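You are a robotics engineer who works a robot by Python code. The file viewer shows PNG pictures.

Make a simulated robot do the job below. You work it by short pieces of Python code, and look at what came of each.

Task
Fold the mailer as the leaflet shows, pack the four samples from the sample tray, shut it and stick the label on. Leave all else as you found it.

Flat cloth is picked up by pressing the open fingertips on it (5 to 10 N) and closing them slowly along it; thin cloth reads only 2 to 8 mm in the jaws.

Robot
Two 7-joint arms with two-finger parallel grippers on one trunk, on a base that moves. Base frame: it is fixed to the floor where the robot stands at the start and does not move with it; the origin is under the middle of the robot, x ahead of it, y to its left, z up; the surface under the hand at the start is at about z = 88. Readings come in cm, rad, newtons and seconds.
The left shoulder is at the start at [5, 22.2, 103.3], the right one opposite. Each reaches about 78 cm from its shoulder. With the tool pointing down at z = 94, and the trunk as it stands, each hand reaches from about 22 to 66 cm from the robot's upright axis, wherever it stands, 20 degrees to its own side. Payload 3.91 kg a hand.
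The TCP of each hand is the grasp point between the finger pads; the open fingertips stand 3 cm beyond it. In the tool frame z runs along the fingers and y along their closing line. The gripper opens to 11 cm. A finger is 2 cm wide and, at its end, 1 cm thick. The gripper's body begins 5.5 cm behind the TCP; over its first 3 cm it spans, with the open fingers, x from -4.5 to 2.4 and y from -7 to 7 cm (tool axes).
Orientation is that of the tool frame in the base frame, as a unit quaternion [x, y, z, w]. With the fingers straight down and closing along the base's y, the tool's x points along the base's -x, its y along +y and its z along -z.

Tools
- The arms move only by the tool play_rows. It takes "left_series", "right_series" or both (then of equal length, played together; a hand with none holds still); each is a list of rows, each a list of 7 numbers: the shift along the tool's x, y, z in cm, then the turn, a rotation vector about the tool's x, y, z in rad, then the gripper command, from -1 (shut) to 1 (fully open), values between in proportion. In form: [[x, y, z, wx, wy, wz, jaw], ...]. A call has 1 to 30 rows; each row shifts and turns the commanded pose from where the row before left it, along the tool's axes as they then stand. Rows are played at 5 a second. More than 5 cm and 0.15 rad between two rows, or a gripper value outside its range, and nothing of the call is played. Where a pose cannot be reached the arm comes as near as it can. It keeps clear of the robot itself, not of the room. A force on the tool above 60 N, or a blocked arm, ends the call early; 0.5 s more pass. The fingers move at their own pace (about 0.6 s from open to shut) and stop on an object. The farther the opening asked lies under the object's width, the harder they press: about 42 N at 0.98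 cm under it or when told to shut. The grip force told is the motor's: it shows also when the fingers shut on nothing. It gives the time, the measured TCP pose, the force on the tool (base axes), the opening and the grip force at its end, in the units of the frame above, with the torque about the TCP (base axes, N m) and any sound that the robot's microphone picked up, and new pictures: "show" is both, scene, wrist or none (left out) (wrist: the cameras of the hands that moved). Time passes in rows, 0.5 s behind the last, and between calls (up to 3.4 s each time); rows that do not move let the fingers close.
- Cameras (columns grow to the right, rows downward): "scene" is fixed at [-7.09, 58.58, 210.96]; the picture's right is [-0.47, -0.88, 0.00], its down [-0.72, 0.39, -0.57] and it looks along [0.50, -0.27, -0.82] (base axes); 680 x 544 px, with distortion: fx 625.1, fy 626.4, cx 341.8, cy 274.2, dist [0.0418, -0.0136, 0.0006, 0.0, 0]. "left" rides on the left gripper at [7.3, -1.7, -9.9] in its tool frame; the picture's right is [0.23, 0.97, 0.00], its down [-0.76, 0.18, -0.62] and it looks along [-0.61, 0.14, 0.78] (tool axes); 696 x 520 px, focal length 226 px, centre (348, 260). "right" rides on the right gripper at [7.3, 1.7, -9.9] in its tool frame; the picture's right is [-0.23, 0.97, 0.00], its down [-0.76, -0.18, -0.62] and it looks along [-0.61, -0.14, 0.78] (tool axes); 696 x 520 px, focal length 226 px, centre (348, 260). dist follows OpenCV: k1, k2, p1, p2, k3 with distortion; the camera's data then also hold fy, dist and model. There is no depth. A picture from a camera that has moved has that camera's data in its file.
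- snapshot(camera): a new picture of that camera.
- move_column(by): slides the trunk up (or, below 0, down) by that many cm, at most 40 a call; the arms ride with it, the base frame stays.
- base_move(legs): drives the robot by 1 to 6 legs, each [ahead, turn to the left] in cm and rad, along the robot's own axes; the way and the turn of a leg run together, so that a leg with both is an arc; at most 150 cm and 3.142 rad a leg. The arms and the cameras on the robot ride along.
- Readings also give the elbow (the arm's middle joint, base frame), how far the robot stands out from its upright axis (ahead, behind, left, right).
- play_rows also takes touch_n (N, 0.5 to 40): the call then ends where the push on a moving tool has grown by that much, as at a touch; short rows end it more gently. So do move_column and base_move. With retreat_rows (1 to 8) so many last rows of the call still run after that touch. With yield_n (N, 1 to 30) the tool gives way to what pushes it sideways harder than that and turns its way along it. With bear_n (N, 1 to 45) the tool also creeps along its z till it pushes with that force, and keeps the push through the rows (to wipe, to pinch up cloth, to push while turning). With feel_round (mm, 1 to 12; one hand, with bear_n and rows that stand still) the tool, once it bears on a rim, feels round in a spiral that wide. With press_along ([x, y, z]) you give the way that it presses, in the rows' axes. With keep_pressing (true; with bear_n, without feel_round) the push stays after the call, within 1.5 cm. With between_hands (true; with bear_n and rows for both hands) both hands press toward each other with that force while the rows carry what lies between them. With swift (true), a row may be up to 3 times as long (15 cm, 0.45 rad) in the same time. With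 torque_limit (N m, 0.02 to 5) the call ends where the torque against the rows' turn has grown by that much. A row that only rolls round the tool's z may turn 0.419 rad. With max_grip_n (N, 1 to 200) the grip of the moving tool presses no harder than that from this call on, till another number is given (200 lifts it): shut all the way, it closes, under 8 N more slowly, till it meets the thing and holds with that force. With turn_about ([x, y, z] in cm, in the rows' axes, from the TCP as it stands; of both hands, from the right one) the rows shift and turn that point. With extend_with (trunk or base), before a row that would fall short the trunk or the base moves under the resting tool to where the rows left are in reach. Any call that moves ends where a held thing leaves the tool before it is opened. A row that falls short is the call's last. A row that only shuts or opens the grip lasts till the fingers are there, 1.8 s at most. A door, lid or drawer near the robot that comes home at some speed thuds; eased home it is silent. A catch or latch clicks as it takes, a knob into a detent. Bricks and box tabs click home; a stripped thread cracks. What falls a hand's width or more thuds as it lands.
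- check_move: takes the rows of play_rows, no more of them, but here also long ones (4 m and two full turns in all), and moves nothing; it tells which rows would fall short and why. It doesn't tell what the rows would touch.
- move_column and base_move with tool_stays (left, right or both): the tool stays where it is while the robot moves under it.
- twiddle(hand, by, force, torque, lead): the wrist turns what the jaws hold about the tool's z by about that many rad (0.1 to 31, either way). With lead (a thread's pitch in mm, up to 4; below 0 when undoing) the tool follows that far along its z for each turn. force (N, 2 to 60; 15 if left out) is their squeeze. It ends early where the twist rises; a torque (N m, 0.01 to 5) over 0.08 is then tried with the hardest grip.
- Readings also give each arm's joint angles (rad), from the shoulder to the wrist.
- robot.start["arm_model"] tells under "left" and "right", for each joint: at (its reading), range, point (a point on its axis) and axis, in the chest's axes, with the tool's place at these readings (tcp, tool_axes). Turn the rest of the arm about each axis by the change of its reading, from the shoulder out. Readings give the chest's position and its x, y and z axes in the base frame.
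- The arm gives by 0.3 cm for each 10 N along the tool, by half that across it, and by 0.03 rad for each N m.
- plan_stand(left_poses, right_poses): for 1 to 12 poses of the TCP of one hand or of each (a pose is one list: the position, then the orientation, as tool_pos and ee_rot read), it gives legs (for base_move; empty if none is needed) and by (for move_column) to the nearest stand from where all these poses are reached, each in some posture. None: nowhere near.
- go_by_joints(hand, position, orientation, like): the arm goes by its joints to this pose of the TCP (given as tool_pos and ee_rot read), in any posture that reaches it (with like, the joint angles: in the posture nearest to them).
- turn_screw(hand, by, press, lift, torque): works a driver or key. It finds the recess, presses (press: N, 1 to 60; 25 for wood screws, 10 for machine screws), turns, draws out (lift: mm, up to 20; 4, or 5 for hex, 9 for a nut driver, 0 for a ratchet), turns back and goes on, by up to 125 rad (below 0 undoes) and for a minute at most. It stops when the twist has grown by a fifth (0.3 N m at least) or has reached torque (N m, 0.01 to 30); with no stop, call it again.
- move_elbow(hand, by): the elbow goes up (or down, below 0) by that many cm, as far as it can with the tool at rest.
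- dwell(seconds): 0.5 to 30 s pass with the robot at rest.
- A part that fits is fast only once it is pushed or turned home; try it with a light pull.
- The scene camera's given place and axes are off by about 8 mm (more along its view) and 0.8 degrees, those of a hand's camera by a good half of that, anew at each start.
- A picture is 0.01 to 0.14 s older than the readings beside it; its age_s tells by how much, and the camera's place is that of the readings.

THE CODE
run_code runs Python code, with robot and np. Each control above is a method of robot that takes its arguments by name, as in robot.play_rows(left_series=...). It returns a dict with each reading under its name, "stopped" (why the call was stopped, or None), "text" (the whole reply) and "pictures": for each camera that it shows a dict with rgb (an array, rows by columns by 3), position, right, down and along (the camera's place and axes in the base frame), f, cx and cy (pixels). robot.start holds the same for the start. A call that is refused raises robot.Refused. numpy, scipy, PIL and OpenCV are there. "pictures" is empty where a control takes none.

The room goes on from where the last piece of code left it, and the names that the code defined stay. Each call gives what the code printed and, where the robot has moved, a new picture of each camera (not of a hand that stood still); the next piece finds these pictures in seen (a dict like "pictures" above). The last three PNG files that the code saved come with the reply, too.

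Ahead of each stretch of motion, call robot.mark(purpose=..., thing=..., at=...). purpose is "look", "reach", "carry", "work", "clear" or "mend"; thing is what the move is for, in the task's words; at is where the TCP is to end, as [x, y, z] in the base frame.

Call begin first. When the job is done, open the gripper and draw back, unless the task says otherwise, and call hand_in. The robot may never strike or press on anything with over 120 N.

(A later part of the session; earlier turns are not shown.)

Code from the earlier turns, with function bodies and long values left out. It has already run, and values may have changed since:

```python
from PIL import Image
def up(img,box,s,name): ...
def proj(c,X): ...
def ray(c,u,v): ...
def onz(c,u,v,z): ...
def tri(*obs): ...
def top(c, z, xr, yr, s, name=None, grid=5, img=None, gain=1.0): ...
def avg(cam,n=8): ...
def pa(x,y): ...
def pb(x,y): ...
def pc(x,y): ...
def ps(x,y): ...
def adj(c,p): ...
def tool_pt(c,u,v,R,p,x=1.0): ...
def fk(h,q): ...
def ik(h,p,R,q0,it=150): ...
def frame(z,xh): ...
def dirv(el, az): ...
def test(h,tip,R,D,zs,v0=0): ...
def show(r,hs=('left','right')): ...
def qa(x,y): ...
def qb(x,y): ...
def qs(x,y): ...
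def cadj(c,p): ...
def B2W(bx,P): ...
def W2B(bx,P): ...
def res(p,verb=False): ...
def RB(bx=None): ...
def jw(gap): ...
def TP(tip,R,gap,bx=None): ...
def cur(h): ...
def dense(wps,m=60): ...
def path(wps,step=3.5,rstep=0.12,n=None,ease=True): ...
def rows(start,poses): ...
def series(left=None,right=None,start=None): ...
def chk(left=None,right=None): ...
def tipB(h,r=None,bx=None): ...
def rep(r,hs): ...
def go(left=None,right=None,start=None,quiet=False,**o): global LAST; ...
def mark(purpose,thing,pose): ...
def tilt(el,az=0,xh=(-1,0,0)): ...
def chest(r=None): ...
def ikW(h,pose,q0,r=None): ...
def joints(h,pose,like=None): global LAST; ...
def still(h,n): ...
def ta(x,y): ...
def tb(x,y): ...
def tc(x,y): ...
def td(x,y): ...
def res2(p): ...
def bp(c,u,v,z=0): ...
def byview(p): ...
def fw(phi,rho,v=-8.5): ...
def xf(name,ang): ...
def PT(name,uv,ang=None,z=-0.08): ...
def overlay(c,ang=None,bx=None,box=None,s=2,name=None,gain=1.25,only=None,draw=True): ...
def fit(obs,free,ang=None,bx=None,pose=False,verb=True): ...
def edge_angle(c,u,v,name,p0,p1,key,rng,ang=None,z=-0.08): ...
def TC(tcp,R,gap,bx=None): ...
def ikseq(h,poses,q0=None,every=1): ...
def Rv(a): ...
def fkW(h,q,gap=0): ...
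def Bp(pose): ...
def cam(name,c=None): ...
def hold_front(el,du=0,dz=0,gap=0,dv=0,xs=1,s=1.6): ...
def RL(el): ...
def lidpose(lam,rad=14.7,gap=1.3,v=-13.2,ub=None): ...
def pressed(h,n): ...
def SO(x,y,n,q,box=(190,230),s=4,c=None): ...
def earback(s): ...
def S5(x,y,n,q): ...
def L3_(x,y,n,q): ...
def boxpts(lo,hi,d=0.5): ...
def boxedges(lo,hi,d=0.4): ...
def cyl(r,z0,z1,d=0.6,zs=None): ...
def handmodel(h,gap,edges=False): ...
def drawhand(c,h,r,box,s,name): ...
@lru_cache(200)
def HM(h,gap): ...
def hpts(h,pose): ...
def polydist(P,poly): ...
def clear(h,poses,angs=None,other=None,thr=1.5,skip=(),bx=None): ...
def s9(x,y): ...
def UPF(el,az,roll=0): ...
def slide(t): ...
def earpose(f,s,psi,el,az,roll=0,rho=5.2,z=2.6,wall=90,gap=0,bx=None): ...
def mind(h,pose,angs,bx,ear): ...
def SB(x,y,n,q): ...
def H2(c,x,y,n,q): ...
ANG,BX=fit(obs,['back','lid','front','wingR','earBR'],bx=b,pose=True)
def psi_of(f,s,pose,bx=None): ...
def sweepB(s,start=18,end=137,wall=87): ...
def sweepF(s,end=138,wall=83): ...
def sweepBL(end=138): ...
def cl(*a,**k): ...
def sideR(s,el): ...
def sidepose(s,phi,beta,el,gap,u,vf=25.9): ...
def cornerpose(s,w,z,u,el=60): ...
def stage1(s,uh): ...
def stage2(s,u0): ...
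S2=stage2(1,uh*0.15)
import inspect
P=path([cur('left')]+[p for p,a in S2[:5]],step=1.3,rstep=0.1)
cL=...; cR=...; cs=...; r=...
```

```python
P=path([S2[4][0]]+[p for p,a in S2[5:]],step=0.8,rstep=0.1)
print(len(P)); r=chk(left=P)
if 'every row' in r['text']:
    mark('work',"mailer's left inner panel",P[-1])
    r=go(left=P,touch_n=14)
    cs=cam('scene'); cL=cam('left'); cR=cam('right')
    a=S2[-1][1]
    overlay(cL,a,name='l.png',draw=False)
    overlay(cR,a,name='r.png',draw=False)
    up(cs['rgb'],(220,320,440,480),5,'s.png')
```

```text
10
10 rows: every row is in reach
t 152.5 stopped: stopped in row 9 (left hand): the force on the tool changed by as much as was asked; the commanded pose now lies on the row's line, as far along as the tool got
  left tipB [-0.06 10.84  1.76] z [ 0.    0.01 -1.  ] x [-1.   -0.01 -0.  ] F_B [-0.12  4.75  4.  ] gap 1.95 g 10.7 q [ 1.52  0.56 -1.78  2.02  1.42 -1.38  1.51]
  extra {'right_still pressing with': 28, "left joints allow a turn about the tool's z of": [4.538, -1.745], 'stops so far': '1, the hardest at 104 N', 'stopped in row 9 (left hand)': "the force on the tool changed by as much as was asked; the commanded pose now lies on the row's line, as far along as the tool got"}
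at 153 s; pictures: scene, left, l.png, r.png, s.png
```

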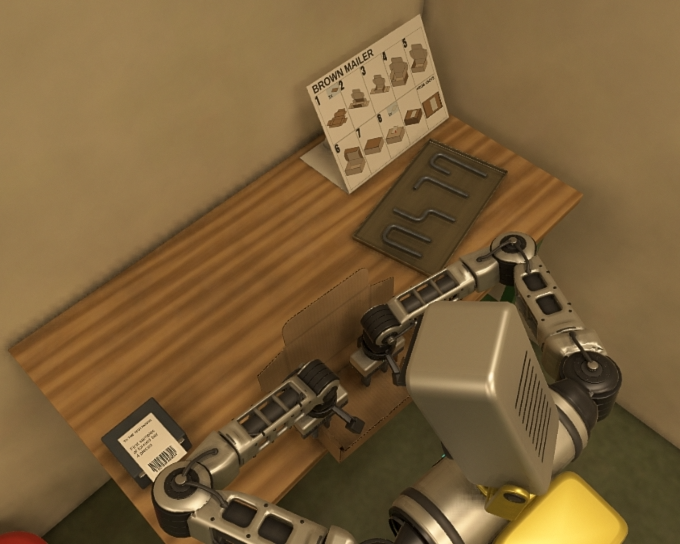

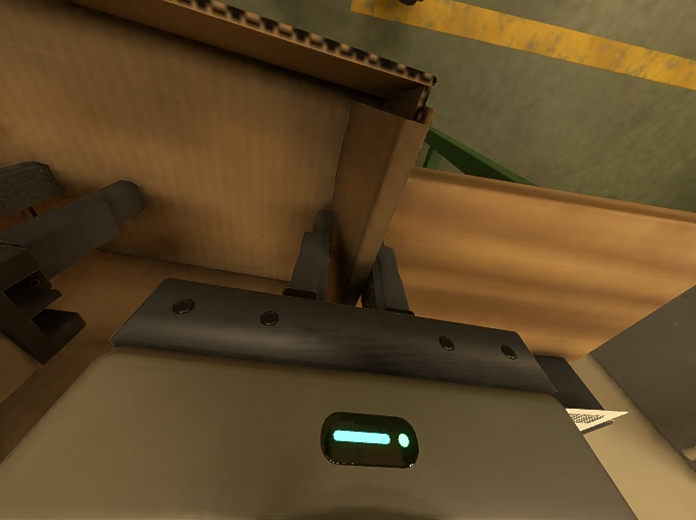

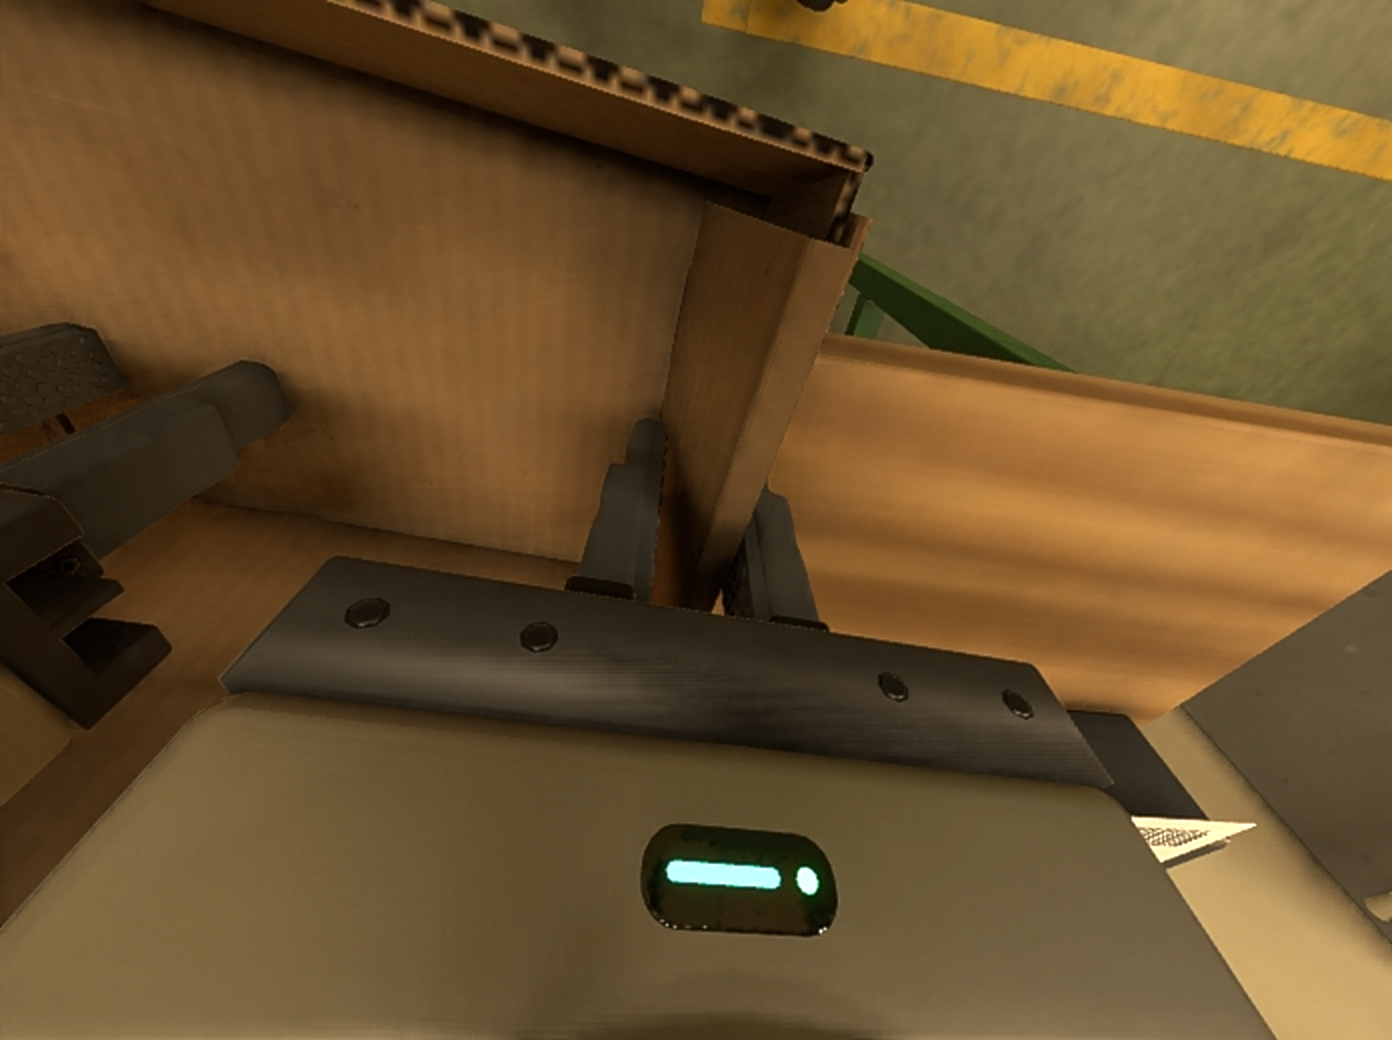

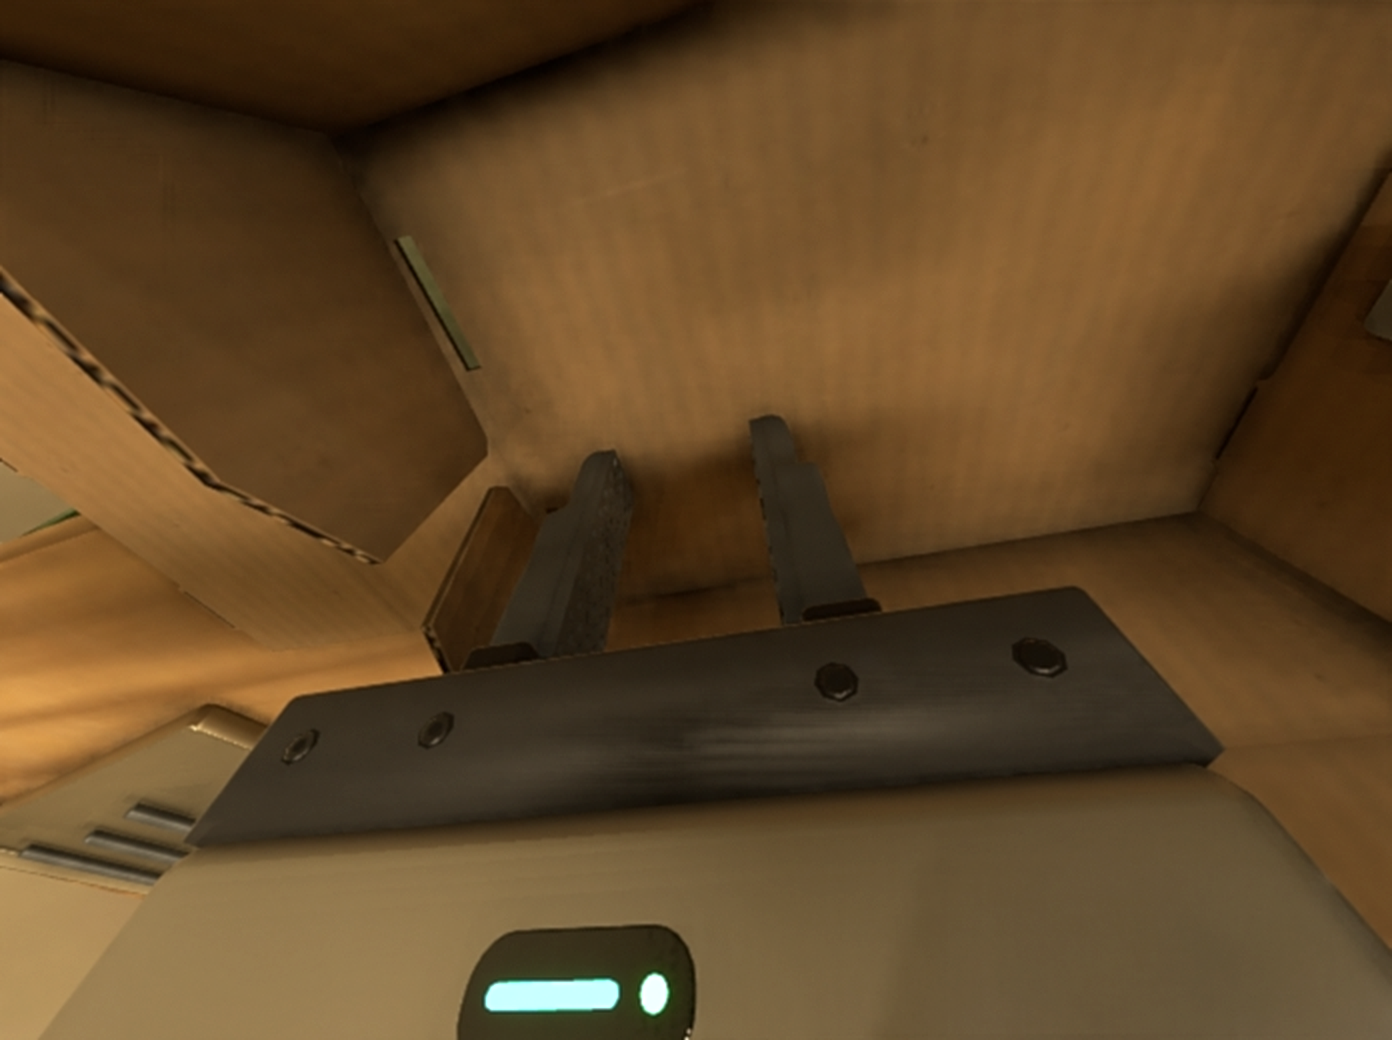

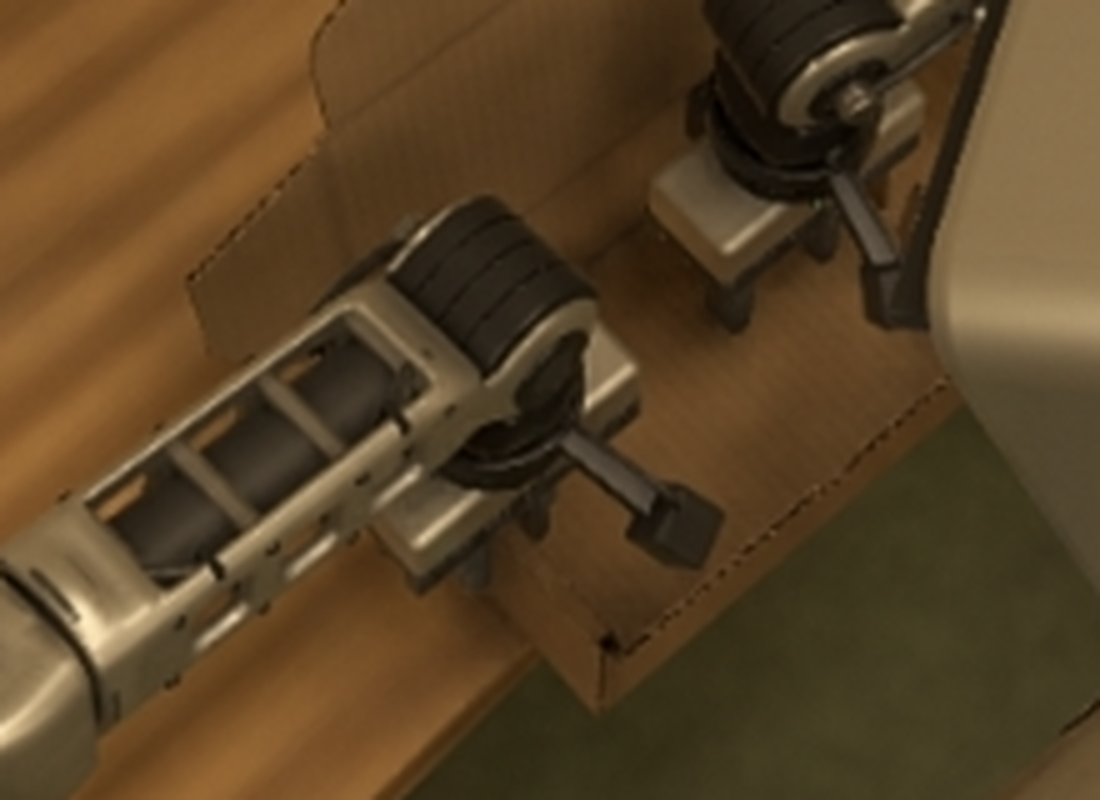

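```python
R_=sideR(1,90)
c0=cur('left'); c0=(c0[0],c0[1],jw(1.9))
P=[TP((0,11.15,1.5),R_,1.6),TP((0,11.4,1.3),R_,1.15),TP((0,11.5,1.25),R_,0.75),TP((0,11.5,1.25),R_,0.4),TP((0,11.5,1.25),R_,0.4)]
mark('work',"mailer's left inner panel",P[-1])
r=go(left=P,touch_n=25)
print(r['text'][-600:])
cs=cam('scene'); cL=cam('left'); cR=cam('right')
overlay(cL,a,name='l.png',draw=False)
overlay(cR,a,name='r.png',draw=False)
```

```text
t 153.7 stopped: None
  left tipB [-0.16 11.39  1.71] z [-0.    0.01 -1.  ] x [-1.  0.  0.] F_B [-4.84  2.58 16.2 ] gap 0.89 g 20.6 q [ 1.51  0.58 -1.78  2.02  1.42 -1.38  1.49]
  extra {'left_mean force': [-5.05, 2.84, 16.24], 'right_mean force': [-0.64, -2.03, 26.82], 'right_still pressing with': 28, "left joints allow a turn about the tool's z of": [4.363, -1.571], 'stops so far': '1, the hardest at 104 N'}
[-0.64, -2.03, 26.82]
right_still pressing with: 28
right_ft_torque: [-0.11, 0.11, -0.15]
right_finger_gap: 3.99
right_gripper_force: 0.0
right_joint angles: [1.384, 0.552, -1.688, 1.913, -1.801, 1.422, -1.778]
right_elbow: [39.19, -5.41, 115.07]
left joints allow a turn about the tool's z of: [4.363, -1.571]
trunk travel left (down, up): [-44.1, 4.1]
robot x, y, heading: [1.74, 23.83, 0.199]
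stands out: [42.4, 29.3, 43.1, 42.0]
chest position: [1.21, 23.77, 120.16]
chest axes: [[0.9797, 0.2006, 0.0032], [-0.2006, 0.9797, -0.0002], [-0.0032, -0.0004, 1.0]]
stops so far: 1, the hardest at 104 N
at 154 s; pictures: scene, left, l.png, r.png
```

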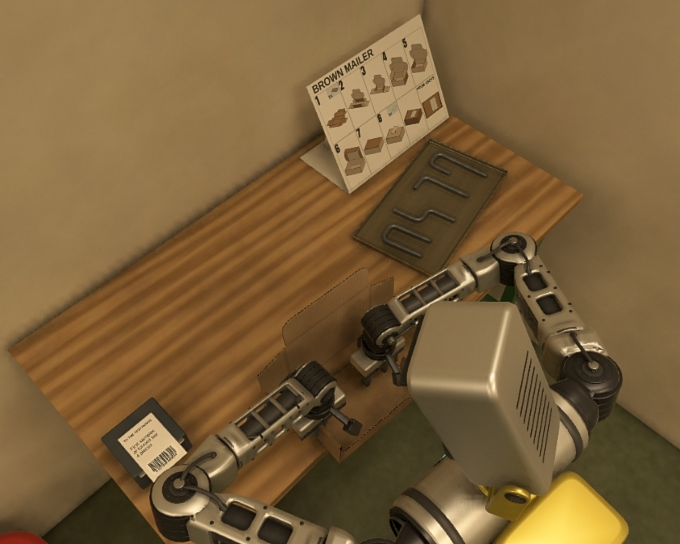

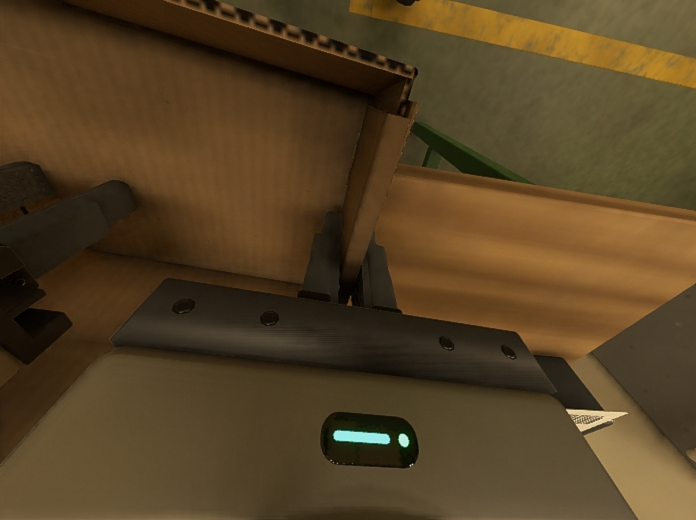

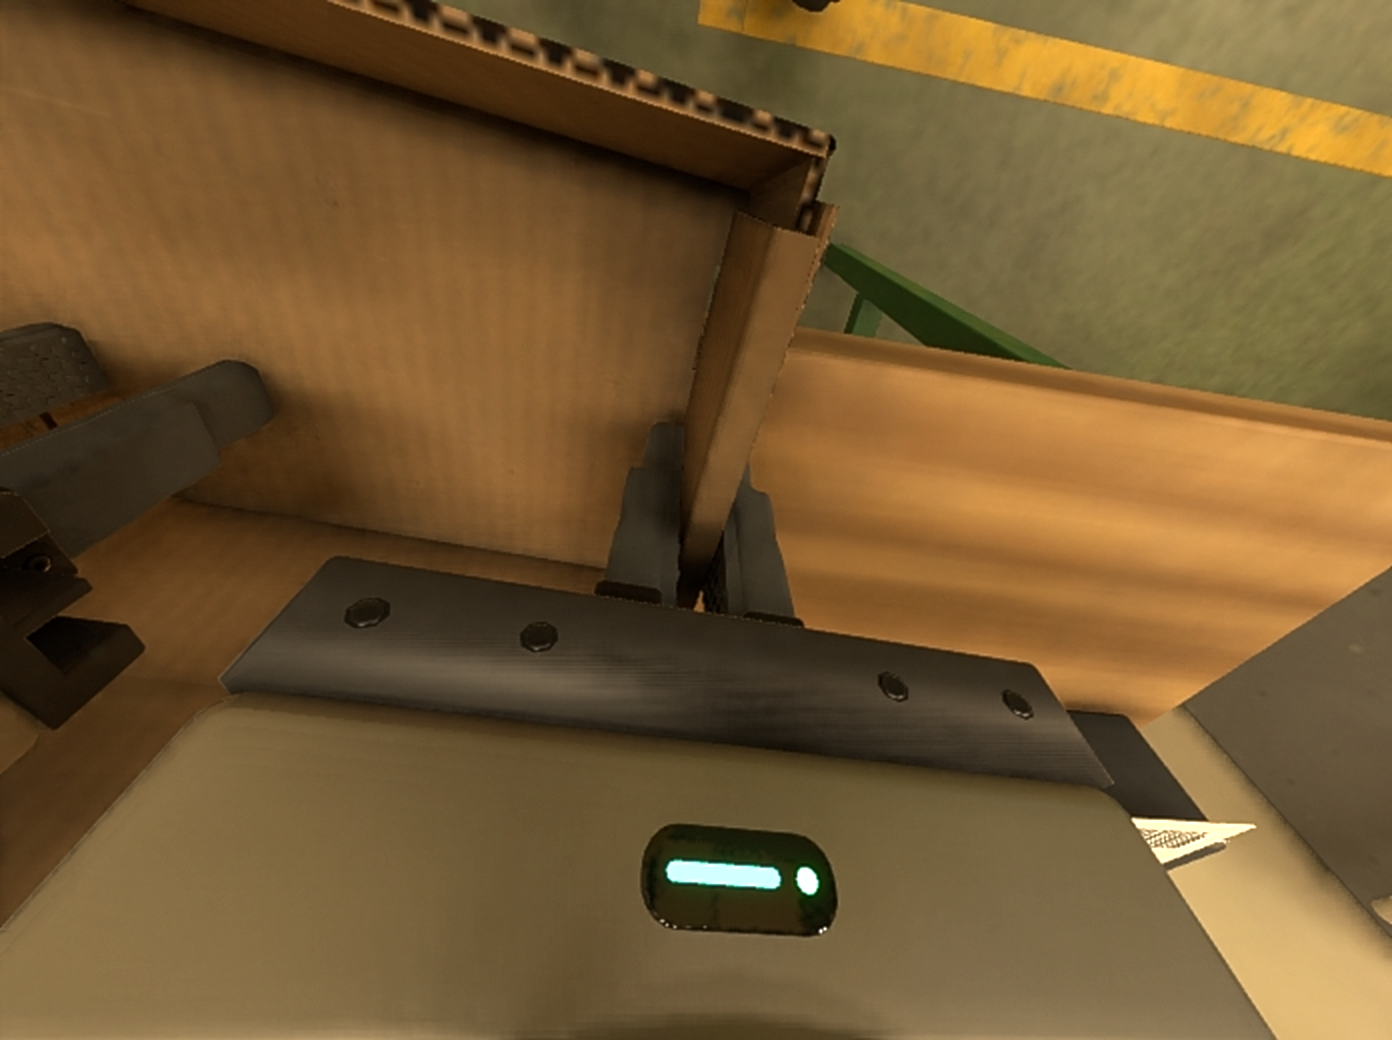

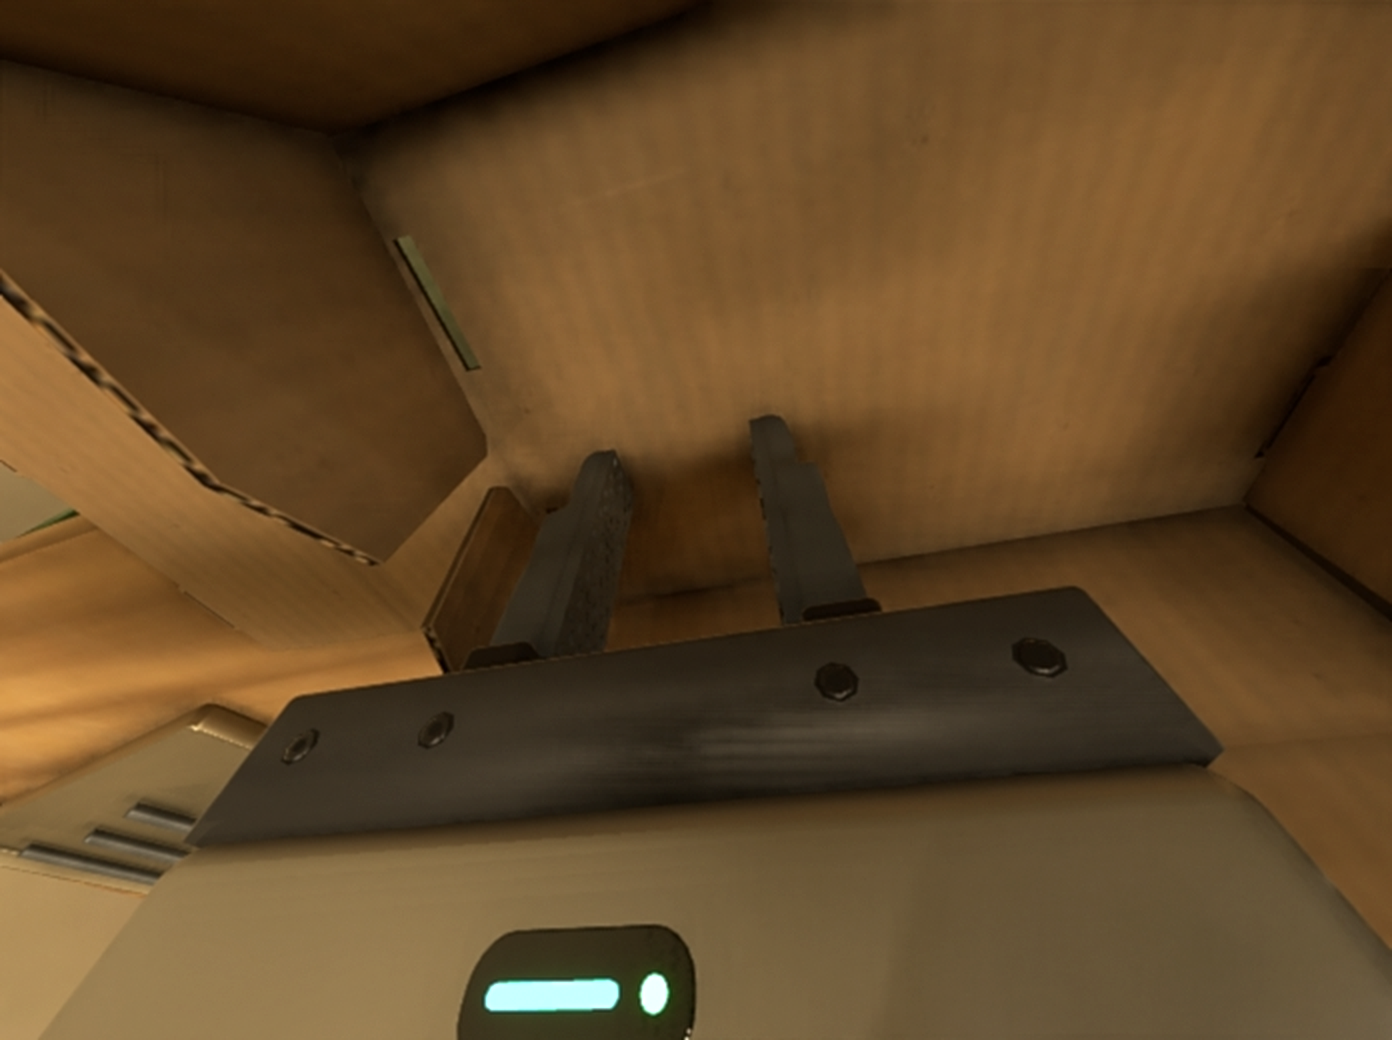

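```python
def zoom(c,box,s,name,g=2.5,gam=0.8):
    im=np.array(Image.fromarray(c['rgb']).crop(box).resize(((box[2]-box[0])*s,(box[3]-box[1])*s),Image.LANCZOS)).astype(float)
    im=255*np.clip(im*g/255,0,1)**gam; Image.fromarray(im.astype(np.uint8)).save(name)
cR=cam('right',avg('right',6)); cL=cam('left',avg('left',6))
zoom(cR,(596,120,696,320),6,'r.png',3)
zoom(cL,(300,60,460,310),5,'l.png',1.8)
print(r['text'])
```

```text
time_s: 153.7
left_tool_pos: [34.28, 39.8, 93.15]
left_ee_rot: [-0.113, 0.994, 0.003, -0.001]
left_contact_force: [-5.3, 1.4, 16.2]
left_mean force: [-5.05, 2.84, 16.24]
left_ft_torque: [0.06, 0.01, -0.07]
left_finger_gap: 0.89
left_gripper_force: 20.6
left_joint angles: [1.515, 0.578, -1.785, 2.025, 1.424, -1.377, 1.492]
left_elbow: [24.03, 66.06, 118.0]
right_tool_pos: [40.32, 23.1, 91.23]
right_ee_rot: [-0.113, 0.994, 0.001, 0.005]
right_contact_force: [-0.8, -2.4, 27.9]
right_mean force: [-0.64, -2.03, 26.82]
right_still pressing with: 28
right_ft_torque: [-0.11, 0.11, -0.15]
right_finger_gap: 3.99
right_gripper_force: 0.0
right_joint angles: [1.384, 0.552, -1.688, 1.913, -1.801, 1.422, -1.778]
right_elbow: [39.19, -5.41, 115.07]
left joints allow a turn about the tool's z of: [4.363, -1.571]
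trunk travel left (down, up): [-44.1, 4.1]
robot x, y, heading: [1.74, 23.83, 0.199]
stands out: [42.4, 29.3, 43.1, 42.0]
chest position: [1.21, 23.77, 120.16]
chest axes: [[0.9797, 0.2006, 0.0032], [-0.2006, 0.9797, -0.0002], [-0.0032, -0.0004, 1.0]]
stops so far: 1, the hardest at 104 N
at 154 s; pictures: r.png, l.png
```

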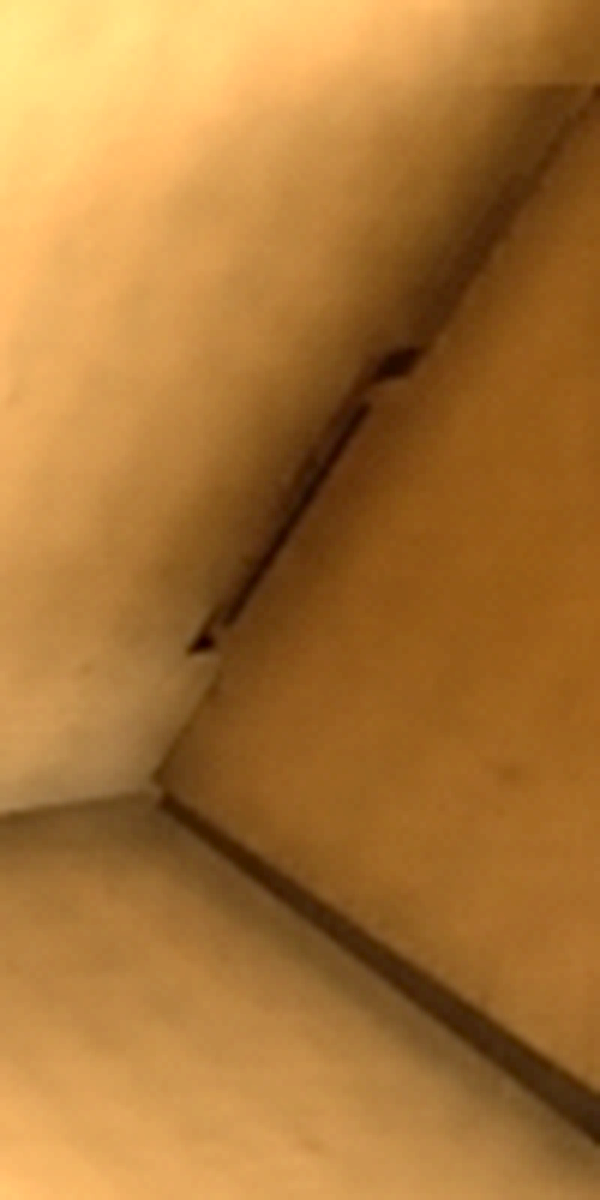

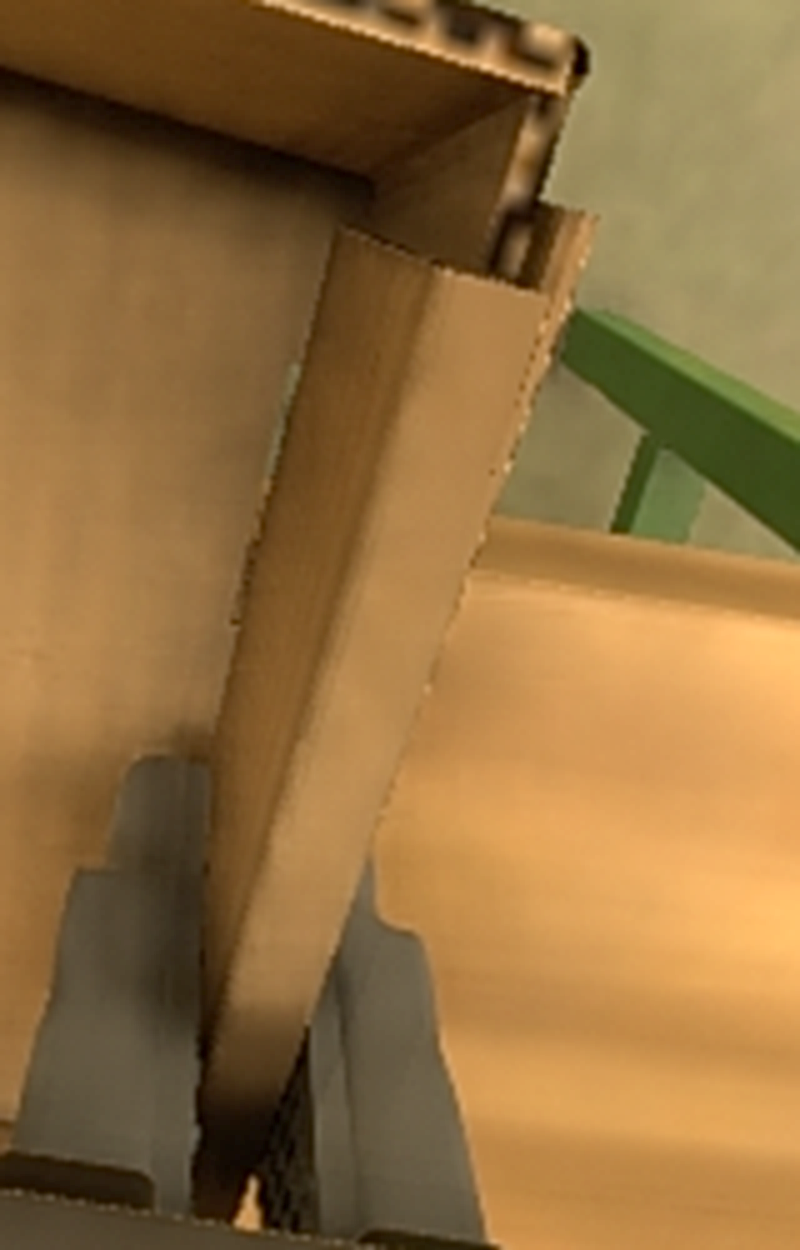

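```python
pc=TP((0,11.5,1.25),R_,0.4)
P=[TP((0,11.5,1.25),R_,0.0)]*3
r=go(left=P,start={'left':pc})
cL=cam('left',avg('left',6)); cR=cam('right',avg('right',6))
zoom(cR,(596,120,696,320),6,'r.png',3)
zoom(cL,(300,60,460,310),5,'l.png',1.8)
```

```text
t 159.3 stopped: None
  left tipB [-0.15 11.38  1.71] z [-0.    0.01 -1.  ] x [-1.  0.  0.] F_B [-3.47  1.84 15.1 ] gap 0.89 g 21.3 q [ 1.52  0.58 -1.79  2.02  1.43 -1.38  1.49]
  extra {'left_mean force': [-4.41, 1.76, 15.89], 'right_mean force': [-0.58, -2.14, 26.83], 'right_still pressing with': 28, "left joints allow a turn about the tool's z of": [4.363, -1.571], 'stops so far': '1, the hardest at 104 N'}
at 159 s; pictures: scene, r.png, l.png
```

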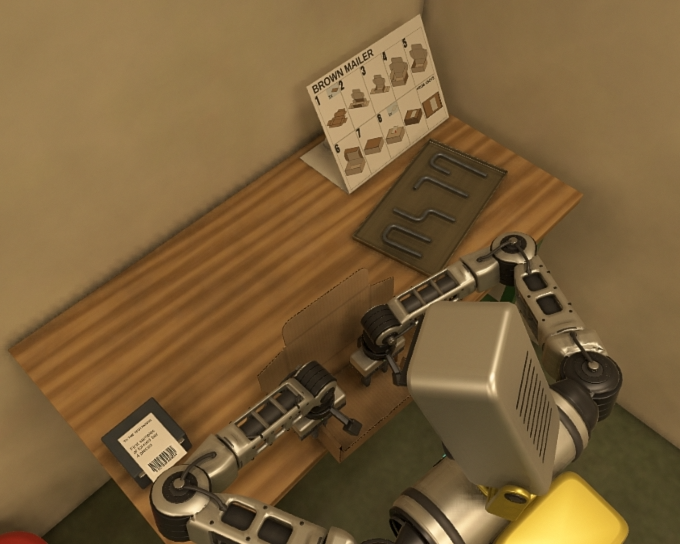

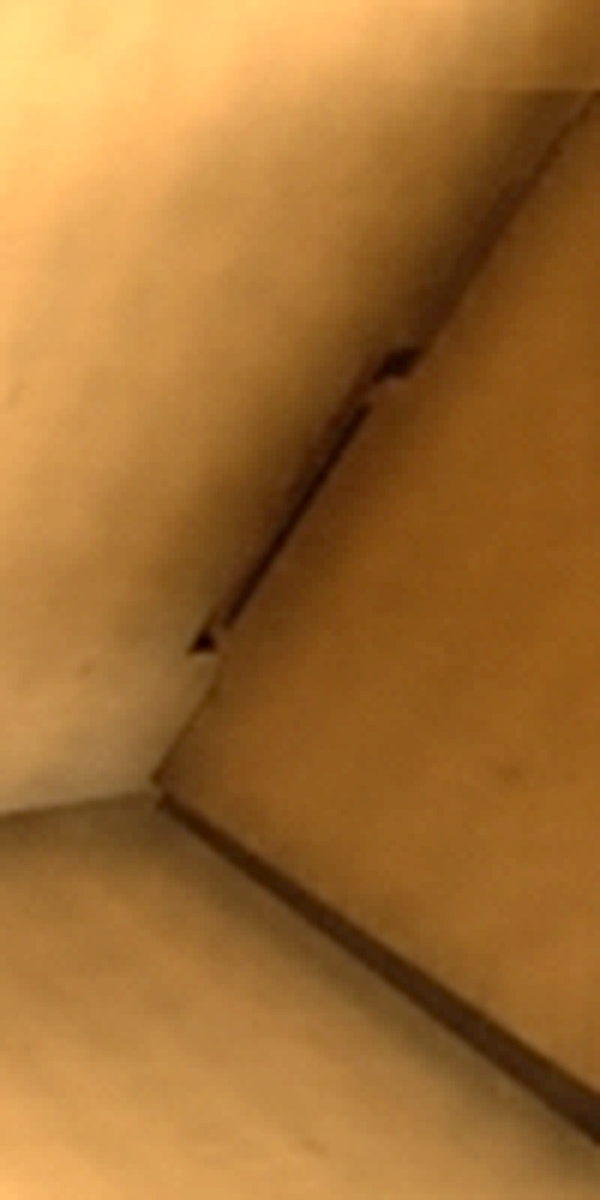

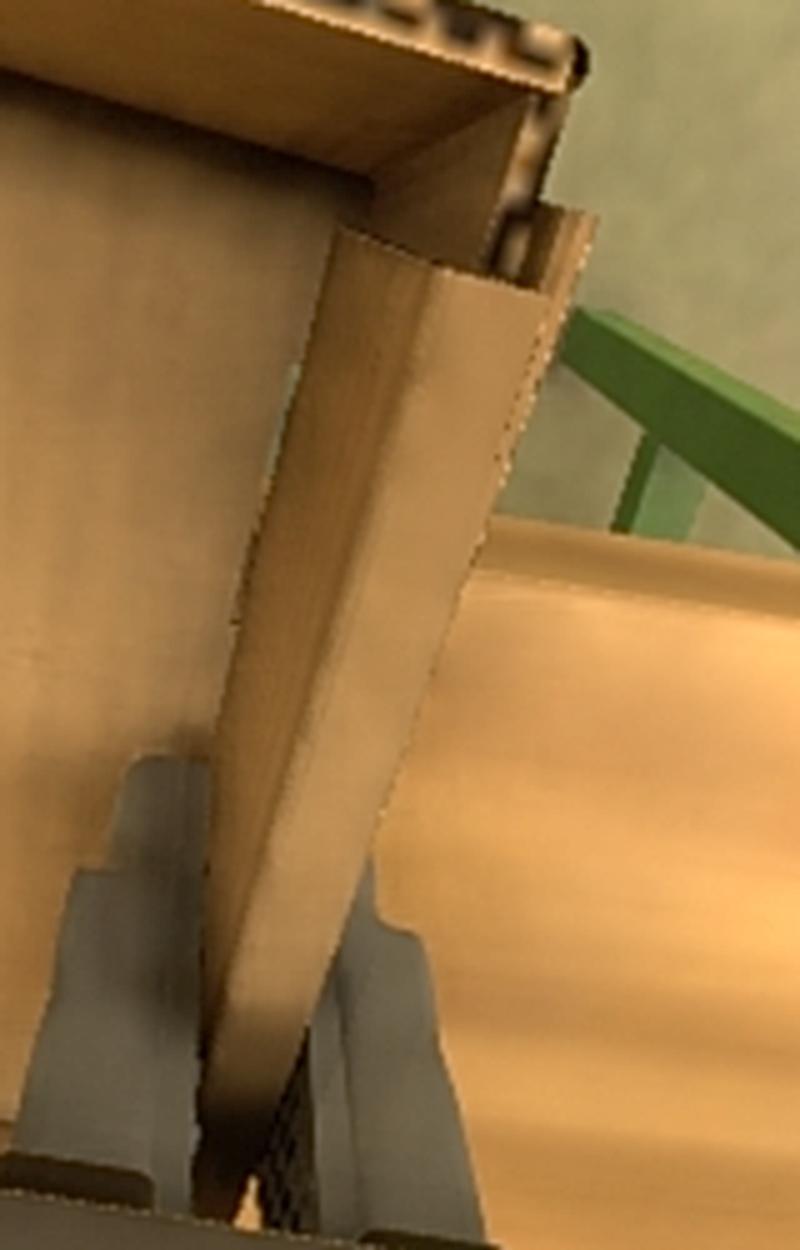

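```python
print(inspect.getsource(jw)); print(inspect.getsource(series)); print(series(P,None,{'left':pc}))
print(r['text'])
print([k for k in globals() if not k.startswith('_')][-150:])
```

```text
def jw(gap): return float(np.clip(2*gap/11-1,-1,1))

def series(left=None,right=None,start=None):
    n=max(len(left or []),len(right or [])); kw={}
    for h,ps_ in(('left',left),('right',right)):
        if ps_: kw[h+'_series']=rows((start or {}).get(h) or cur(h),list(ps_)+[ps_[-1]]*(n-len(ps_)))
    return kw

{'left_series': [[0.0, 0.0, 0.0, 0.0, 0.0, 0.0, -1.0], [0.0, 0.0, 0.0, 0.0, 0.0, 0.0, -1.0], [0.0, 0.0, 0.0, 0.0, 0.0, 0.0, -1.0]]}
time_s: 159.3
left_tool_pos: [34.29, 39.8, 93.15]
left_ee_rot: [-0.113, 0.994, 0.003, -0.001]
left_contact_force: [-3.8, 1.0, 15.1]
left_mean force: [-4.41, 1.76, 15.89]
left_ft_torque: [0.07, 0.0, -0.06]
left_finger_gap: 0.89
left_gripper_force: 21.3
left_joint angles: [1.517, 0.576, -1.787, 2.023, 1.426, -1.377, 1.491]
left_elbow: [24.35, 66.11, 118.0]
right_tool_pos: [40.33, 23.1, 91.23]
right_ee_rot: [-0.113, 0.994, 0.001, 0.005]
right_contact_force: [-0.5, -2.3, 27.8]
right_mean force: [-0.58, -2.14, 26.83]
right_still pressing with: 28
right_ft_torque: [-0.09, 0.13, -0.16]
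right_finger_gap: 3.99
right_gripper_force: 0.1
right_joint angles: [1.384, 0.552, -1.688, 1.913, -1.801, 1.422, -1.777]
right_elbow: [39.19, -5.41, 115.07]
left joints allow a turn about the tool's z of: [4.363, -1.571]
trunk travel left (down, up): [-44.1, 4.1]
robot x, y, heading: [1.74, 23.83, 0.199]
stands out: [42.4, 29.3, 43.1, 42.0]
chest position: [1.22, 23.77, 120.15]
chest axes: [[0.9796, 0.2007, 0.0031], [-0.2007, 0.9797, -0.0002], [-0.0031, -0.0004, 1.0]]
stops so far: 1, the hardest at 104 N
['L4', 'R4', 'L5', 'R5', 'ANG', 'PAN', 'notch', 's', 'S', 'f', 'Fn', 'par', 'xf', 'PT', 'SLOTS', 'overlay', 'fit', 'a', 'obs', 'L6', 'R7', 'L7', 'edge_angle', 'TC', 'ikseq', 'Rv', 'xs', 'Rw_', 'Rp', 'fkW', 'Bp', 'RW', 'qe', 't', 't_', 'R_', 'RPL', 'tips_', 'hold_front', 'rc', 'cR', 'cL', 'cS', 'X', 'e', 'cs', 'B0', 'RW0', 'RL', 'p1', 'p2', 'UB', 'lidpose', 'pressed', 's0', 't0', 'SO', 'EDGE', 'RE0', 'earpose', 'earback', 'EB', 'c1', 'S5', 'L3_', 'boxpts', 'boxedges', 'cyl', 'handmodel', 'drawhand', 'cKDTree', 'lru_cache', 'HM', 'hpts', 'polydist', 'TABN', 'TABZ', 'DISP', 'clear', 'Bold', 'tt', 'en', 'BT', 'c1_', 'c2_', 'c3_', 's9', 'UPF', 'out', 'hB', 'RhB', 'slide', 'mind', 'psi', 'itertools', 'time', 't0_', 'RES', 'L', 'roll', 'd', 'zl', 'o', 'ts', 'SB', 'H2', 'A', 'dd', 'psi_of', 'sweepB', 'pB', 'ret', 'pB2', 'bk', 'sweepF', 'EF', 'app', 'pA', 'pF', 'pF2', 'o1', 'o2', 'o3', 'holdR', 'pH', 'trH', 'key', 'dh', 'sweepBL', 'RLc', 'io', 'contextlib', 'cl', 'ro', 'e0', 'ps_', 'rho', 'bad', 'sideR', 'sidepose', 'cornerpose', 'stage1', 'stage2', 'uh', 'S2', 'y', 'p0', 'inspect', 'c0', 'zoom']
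at 159 s; pictures: none, as the robot has not moved
```

```python
P=[TP((0,11.65,1.2),sideR(1,92),1.3),TP((0,11.85,1.05),sideR(1,95),1.7),TP((0,12.05,0.95),sideR(1,98),2.0),TP((0,12.2,0.9),sideR(1,98),2.0),TP((0,12.35,0.9),sideR(1,98),2.0)]
mark('work',"mailer's left inner panel",P[-1])
r=go(left=P,start={'left':pc},touch_n=30,max_grip_n=200)
cL=cam('left',avg('left',6)); cR=cam('right',avg('right',6))
zoom(cR,(596,120,696,320),6,'r.png',3)
zoom(cL,(280,60,460,310),5,'l.png',1.8)
```

```text
t 161.6 stopped: None
  left tipB [ 0.03 12.03  0.93] z [-0.    0.14 -0.99] x [-1.  0.  0.] F_B [ 1.17 -4.18 -0.5 ] gap 2.07 g 2.5 q [ 1.52  0.49 -1.82  1.97  1.42 -1.48  1.53]
  extra {'right_still pressing with': 28, "left joints allow a turn about the tool's z of": [4.538, -1.396], 'stops so far': '1, the hardest at 104 N'}
at 162 s; pictures: scene, left, r.png, l.png
```

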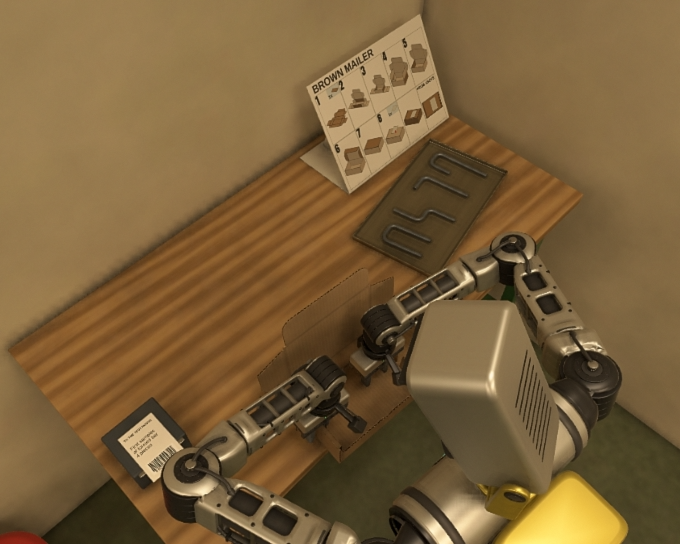

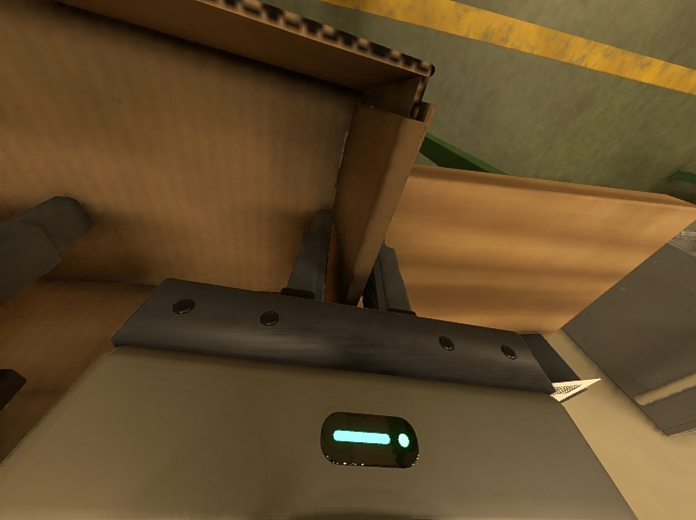

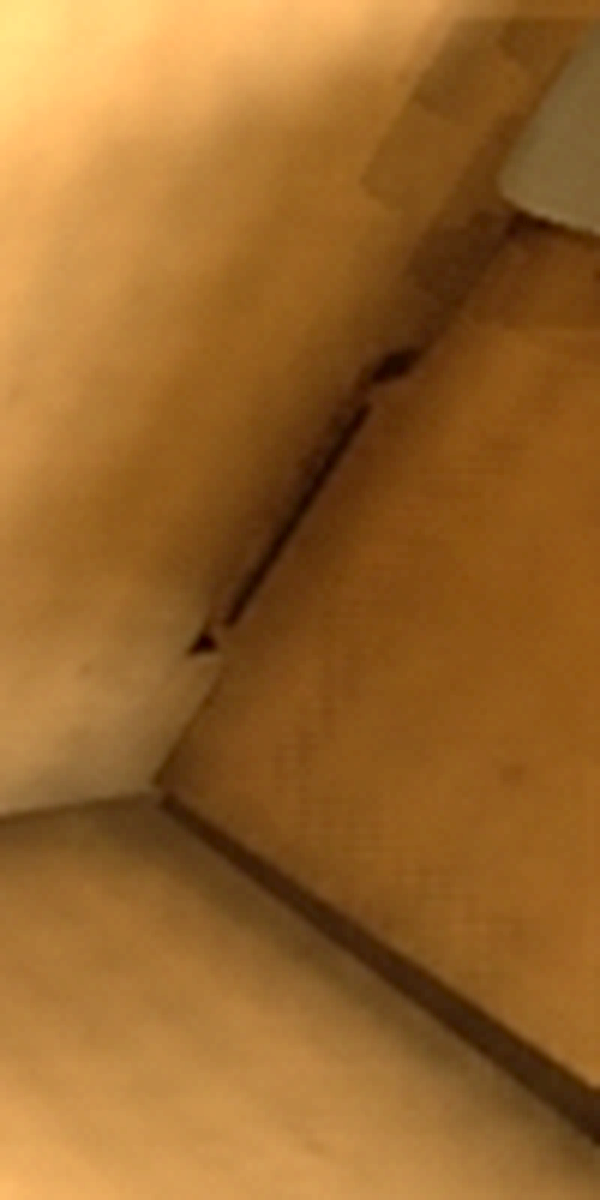

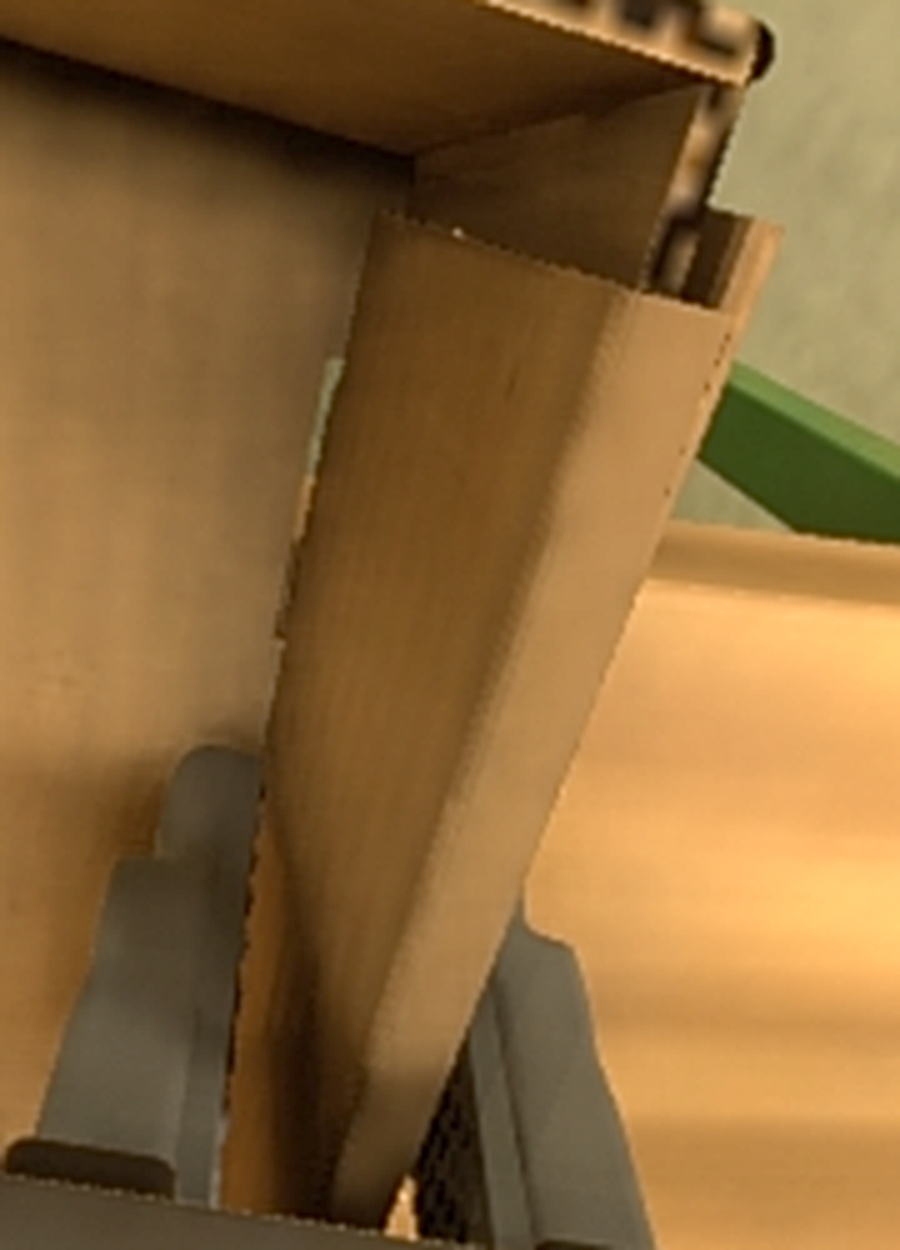

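```python
pc=P[-1]
P=[TP((0,12.1,1.1),sideR(1,96),2.4),TP((0,11.8,1.5),sideR(1,93),2.9),TP((0,11.7,1.9),sideR(1,90),3.2)]
mark('clear',"mailer's left inner panel",P[-1])
r=go(left=P,start={'left':pc},touch_n=15)
cL=cam('left',avg('left',6)); cR=cam('right',avg('right',6))
zoom(cR,(596,120,696,320),6,'r.png',3)
zoom(cL,(280,60,460,310),5,'l.png',1.8)
```

```text
t 163.5 stopped: None
  left tipB [-0.06 11.77  1.68] z [-0.  0. -1.] x [-1.  0.  0.] F_B [ 0.11 -0.85  0.5 ] gap 3.22 g 0.6 q [ 1.51  0.59 -1.78  2.03  1.42 -1.38  1.49]
  extra {'right_still pressing with': 28, "left joints allow a turn about the tool's z of": [4.363, -1.571], 'stops so far': '1, the hardest at 104 N'}
at 163 s; pictures: scene, left, r.png, l.png
```

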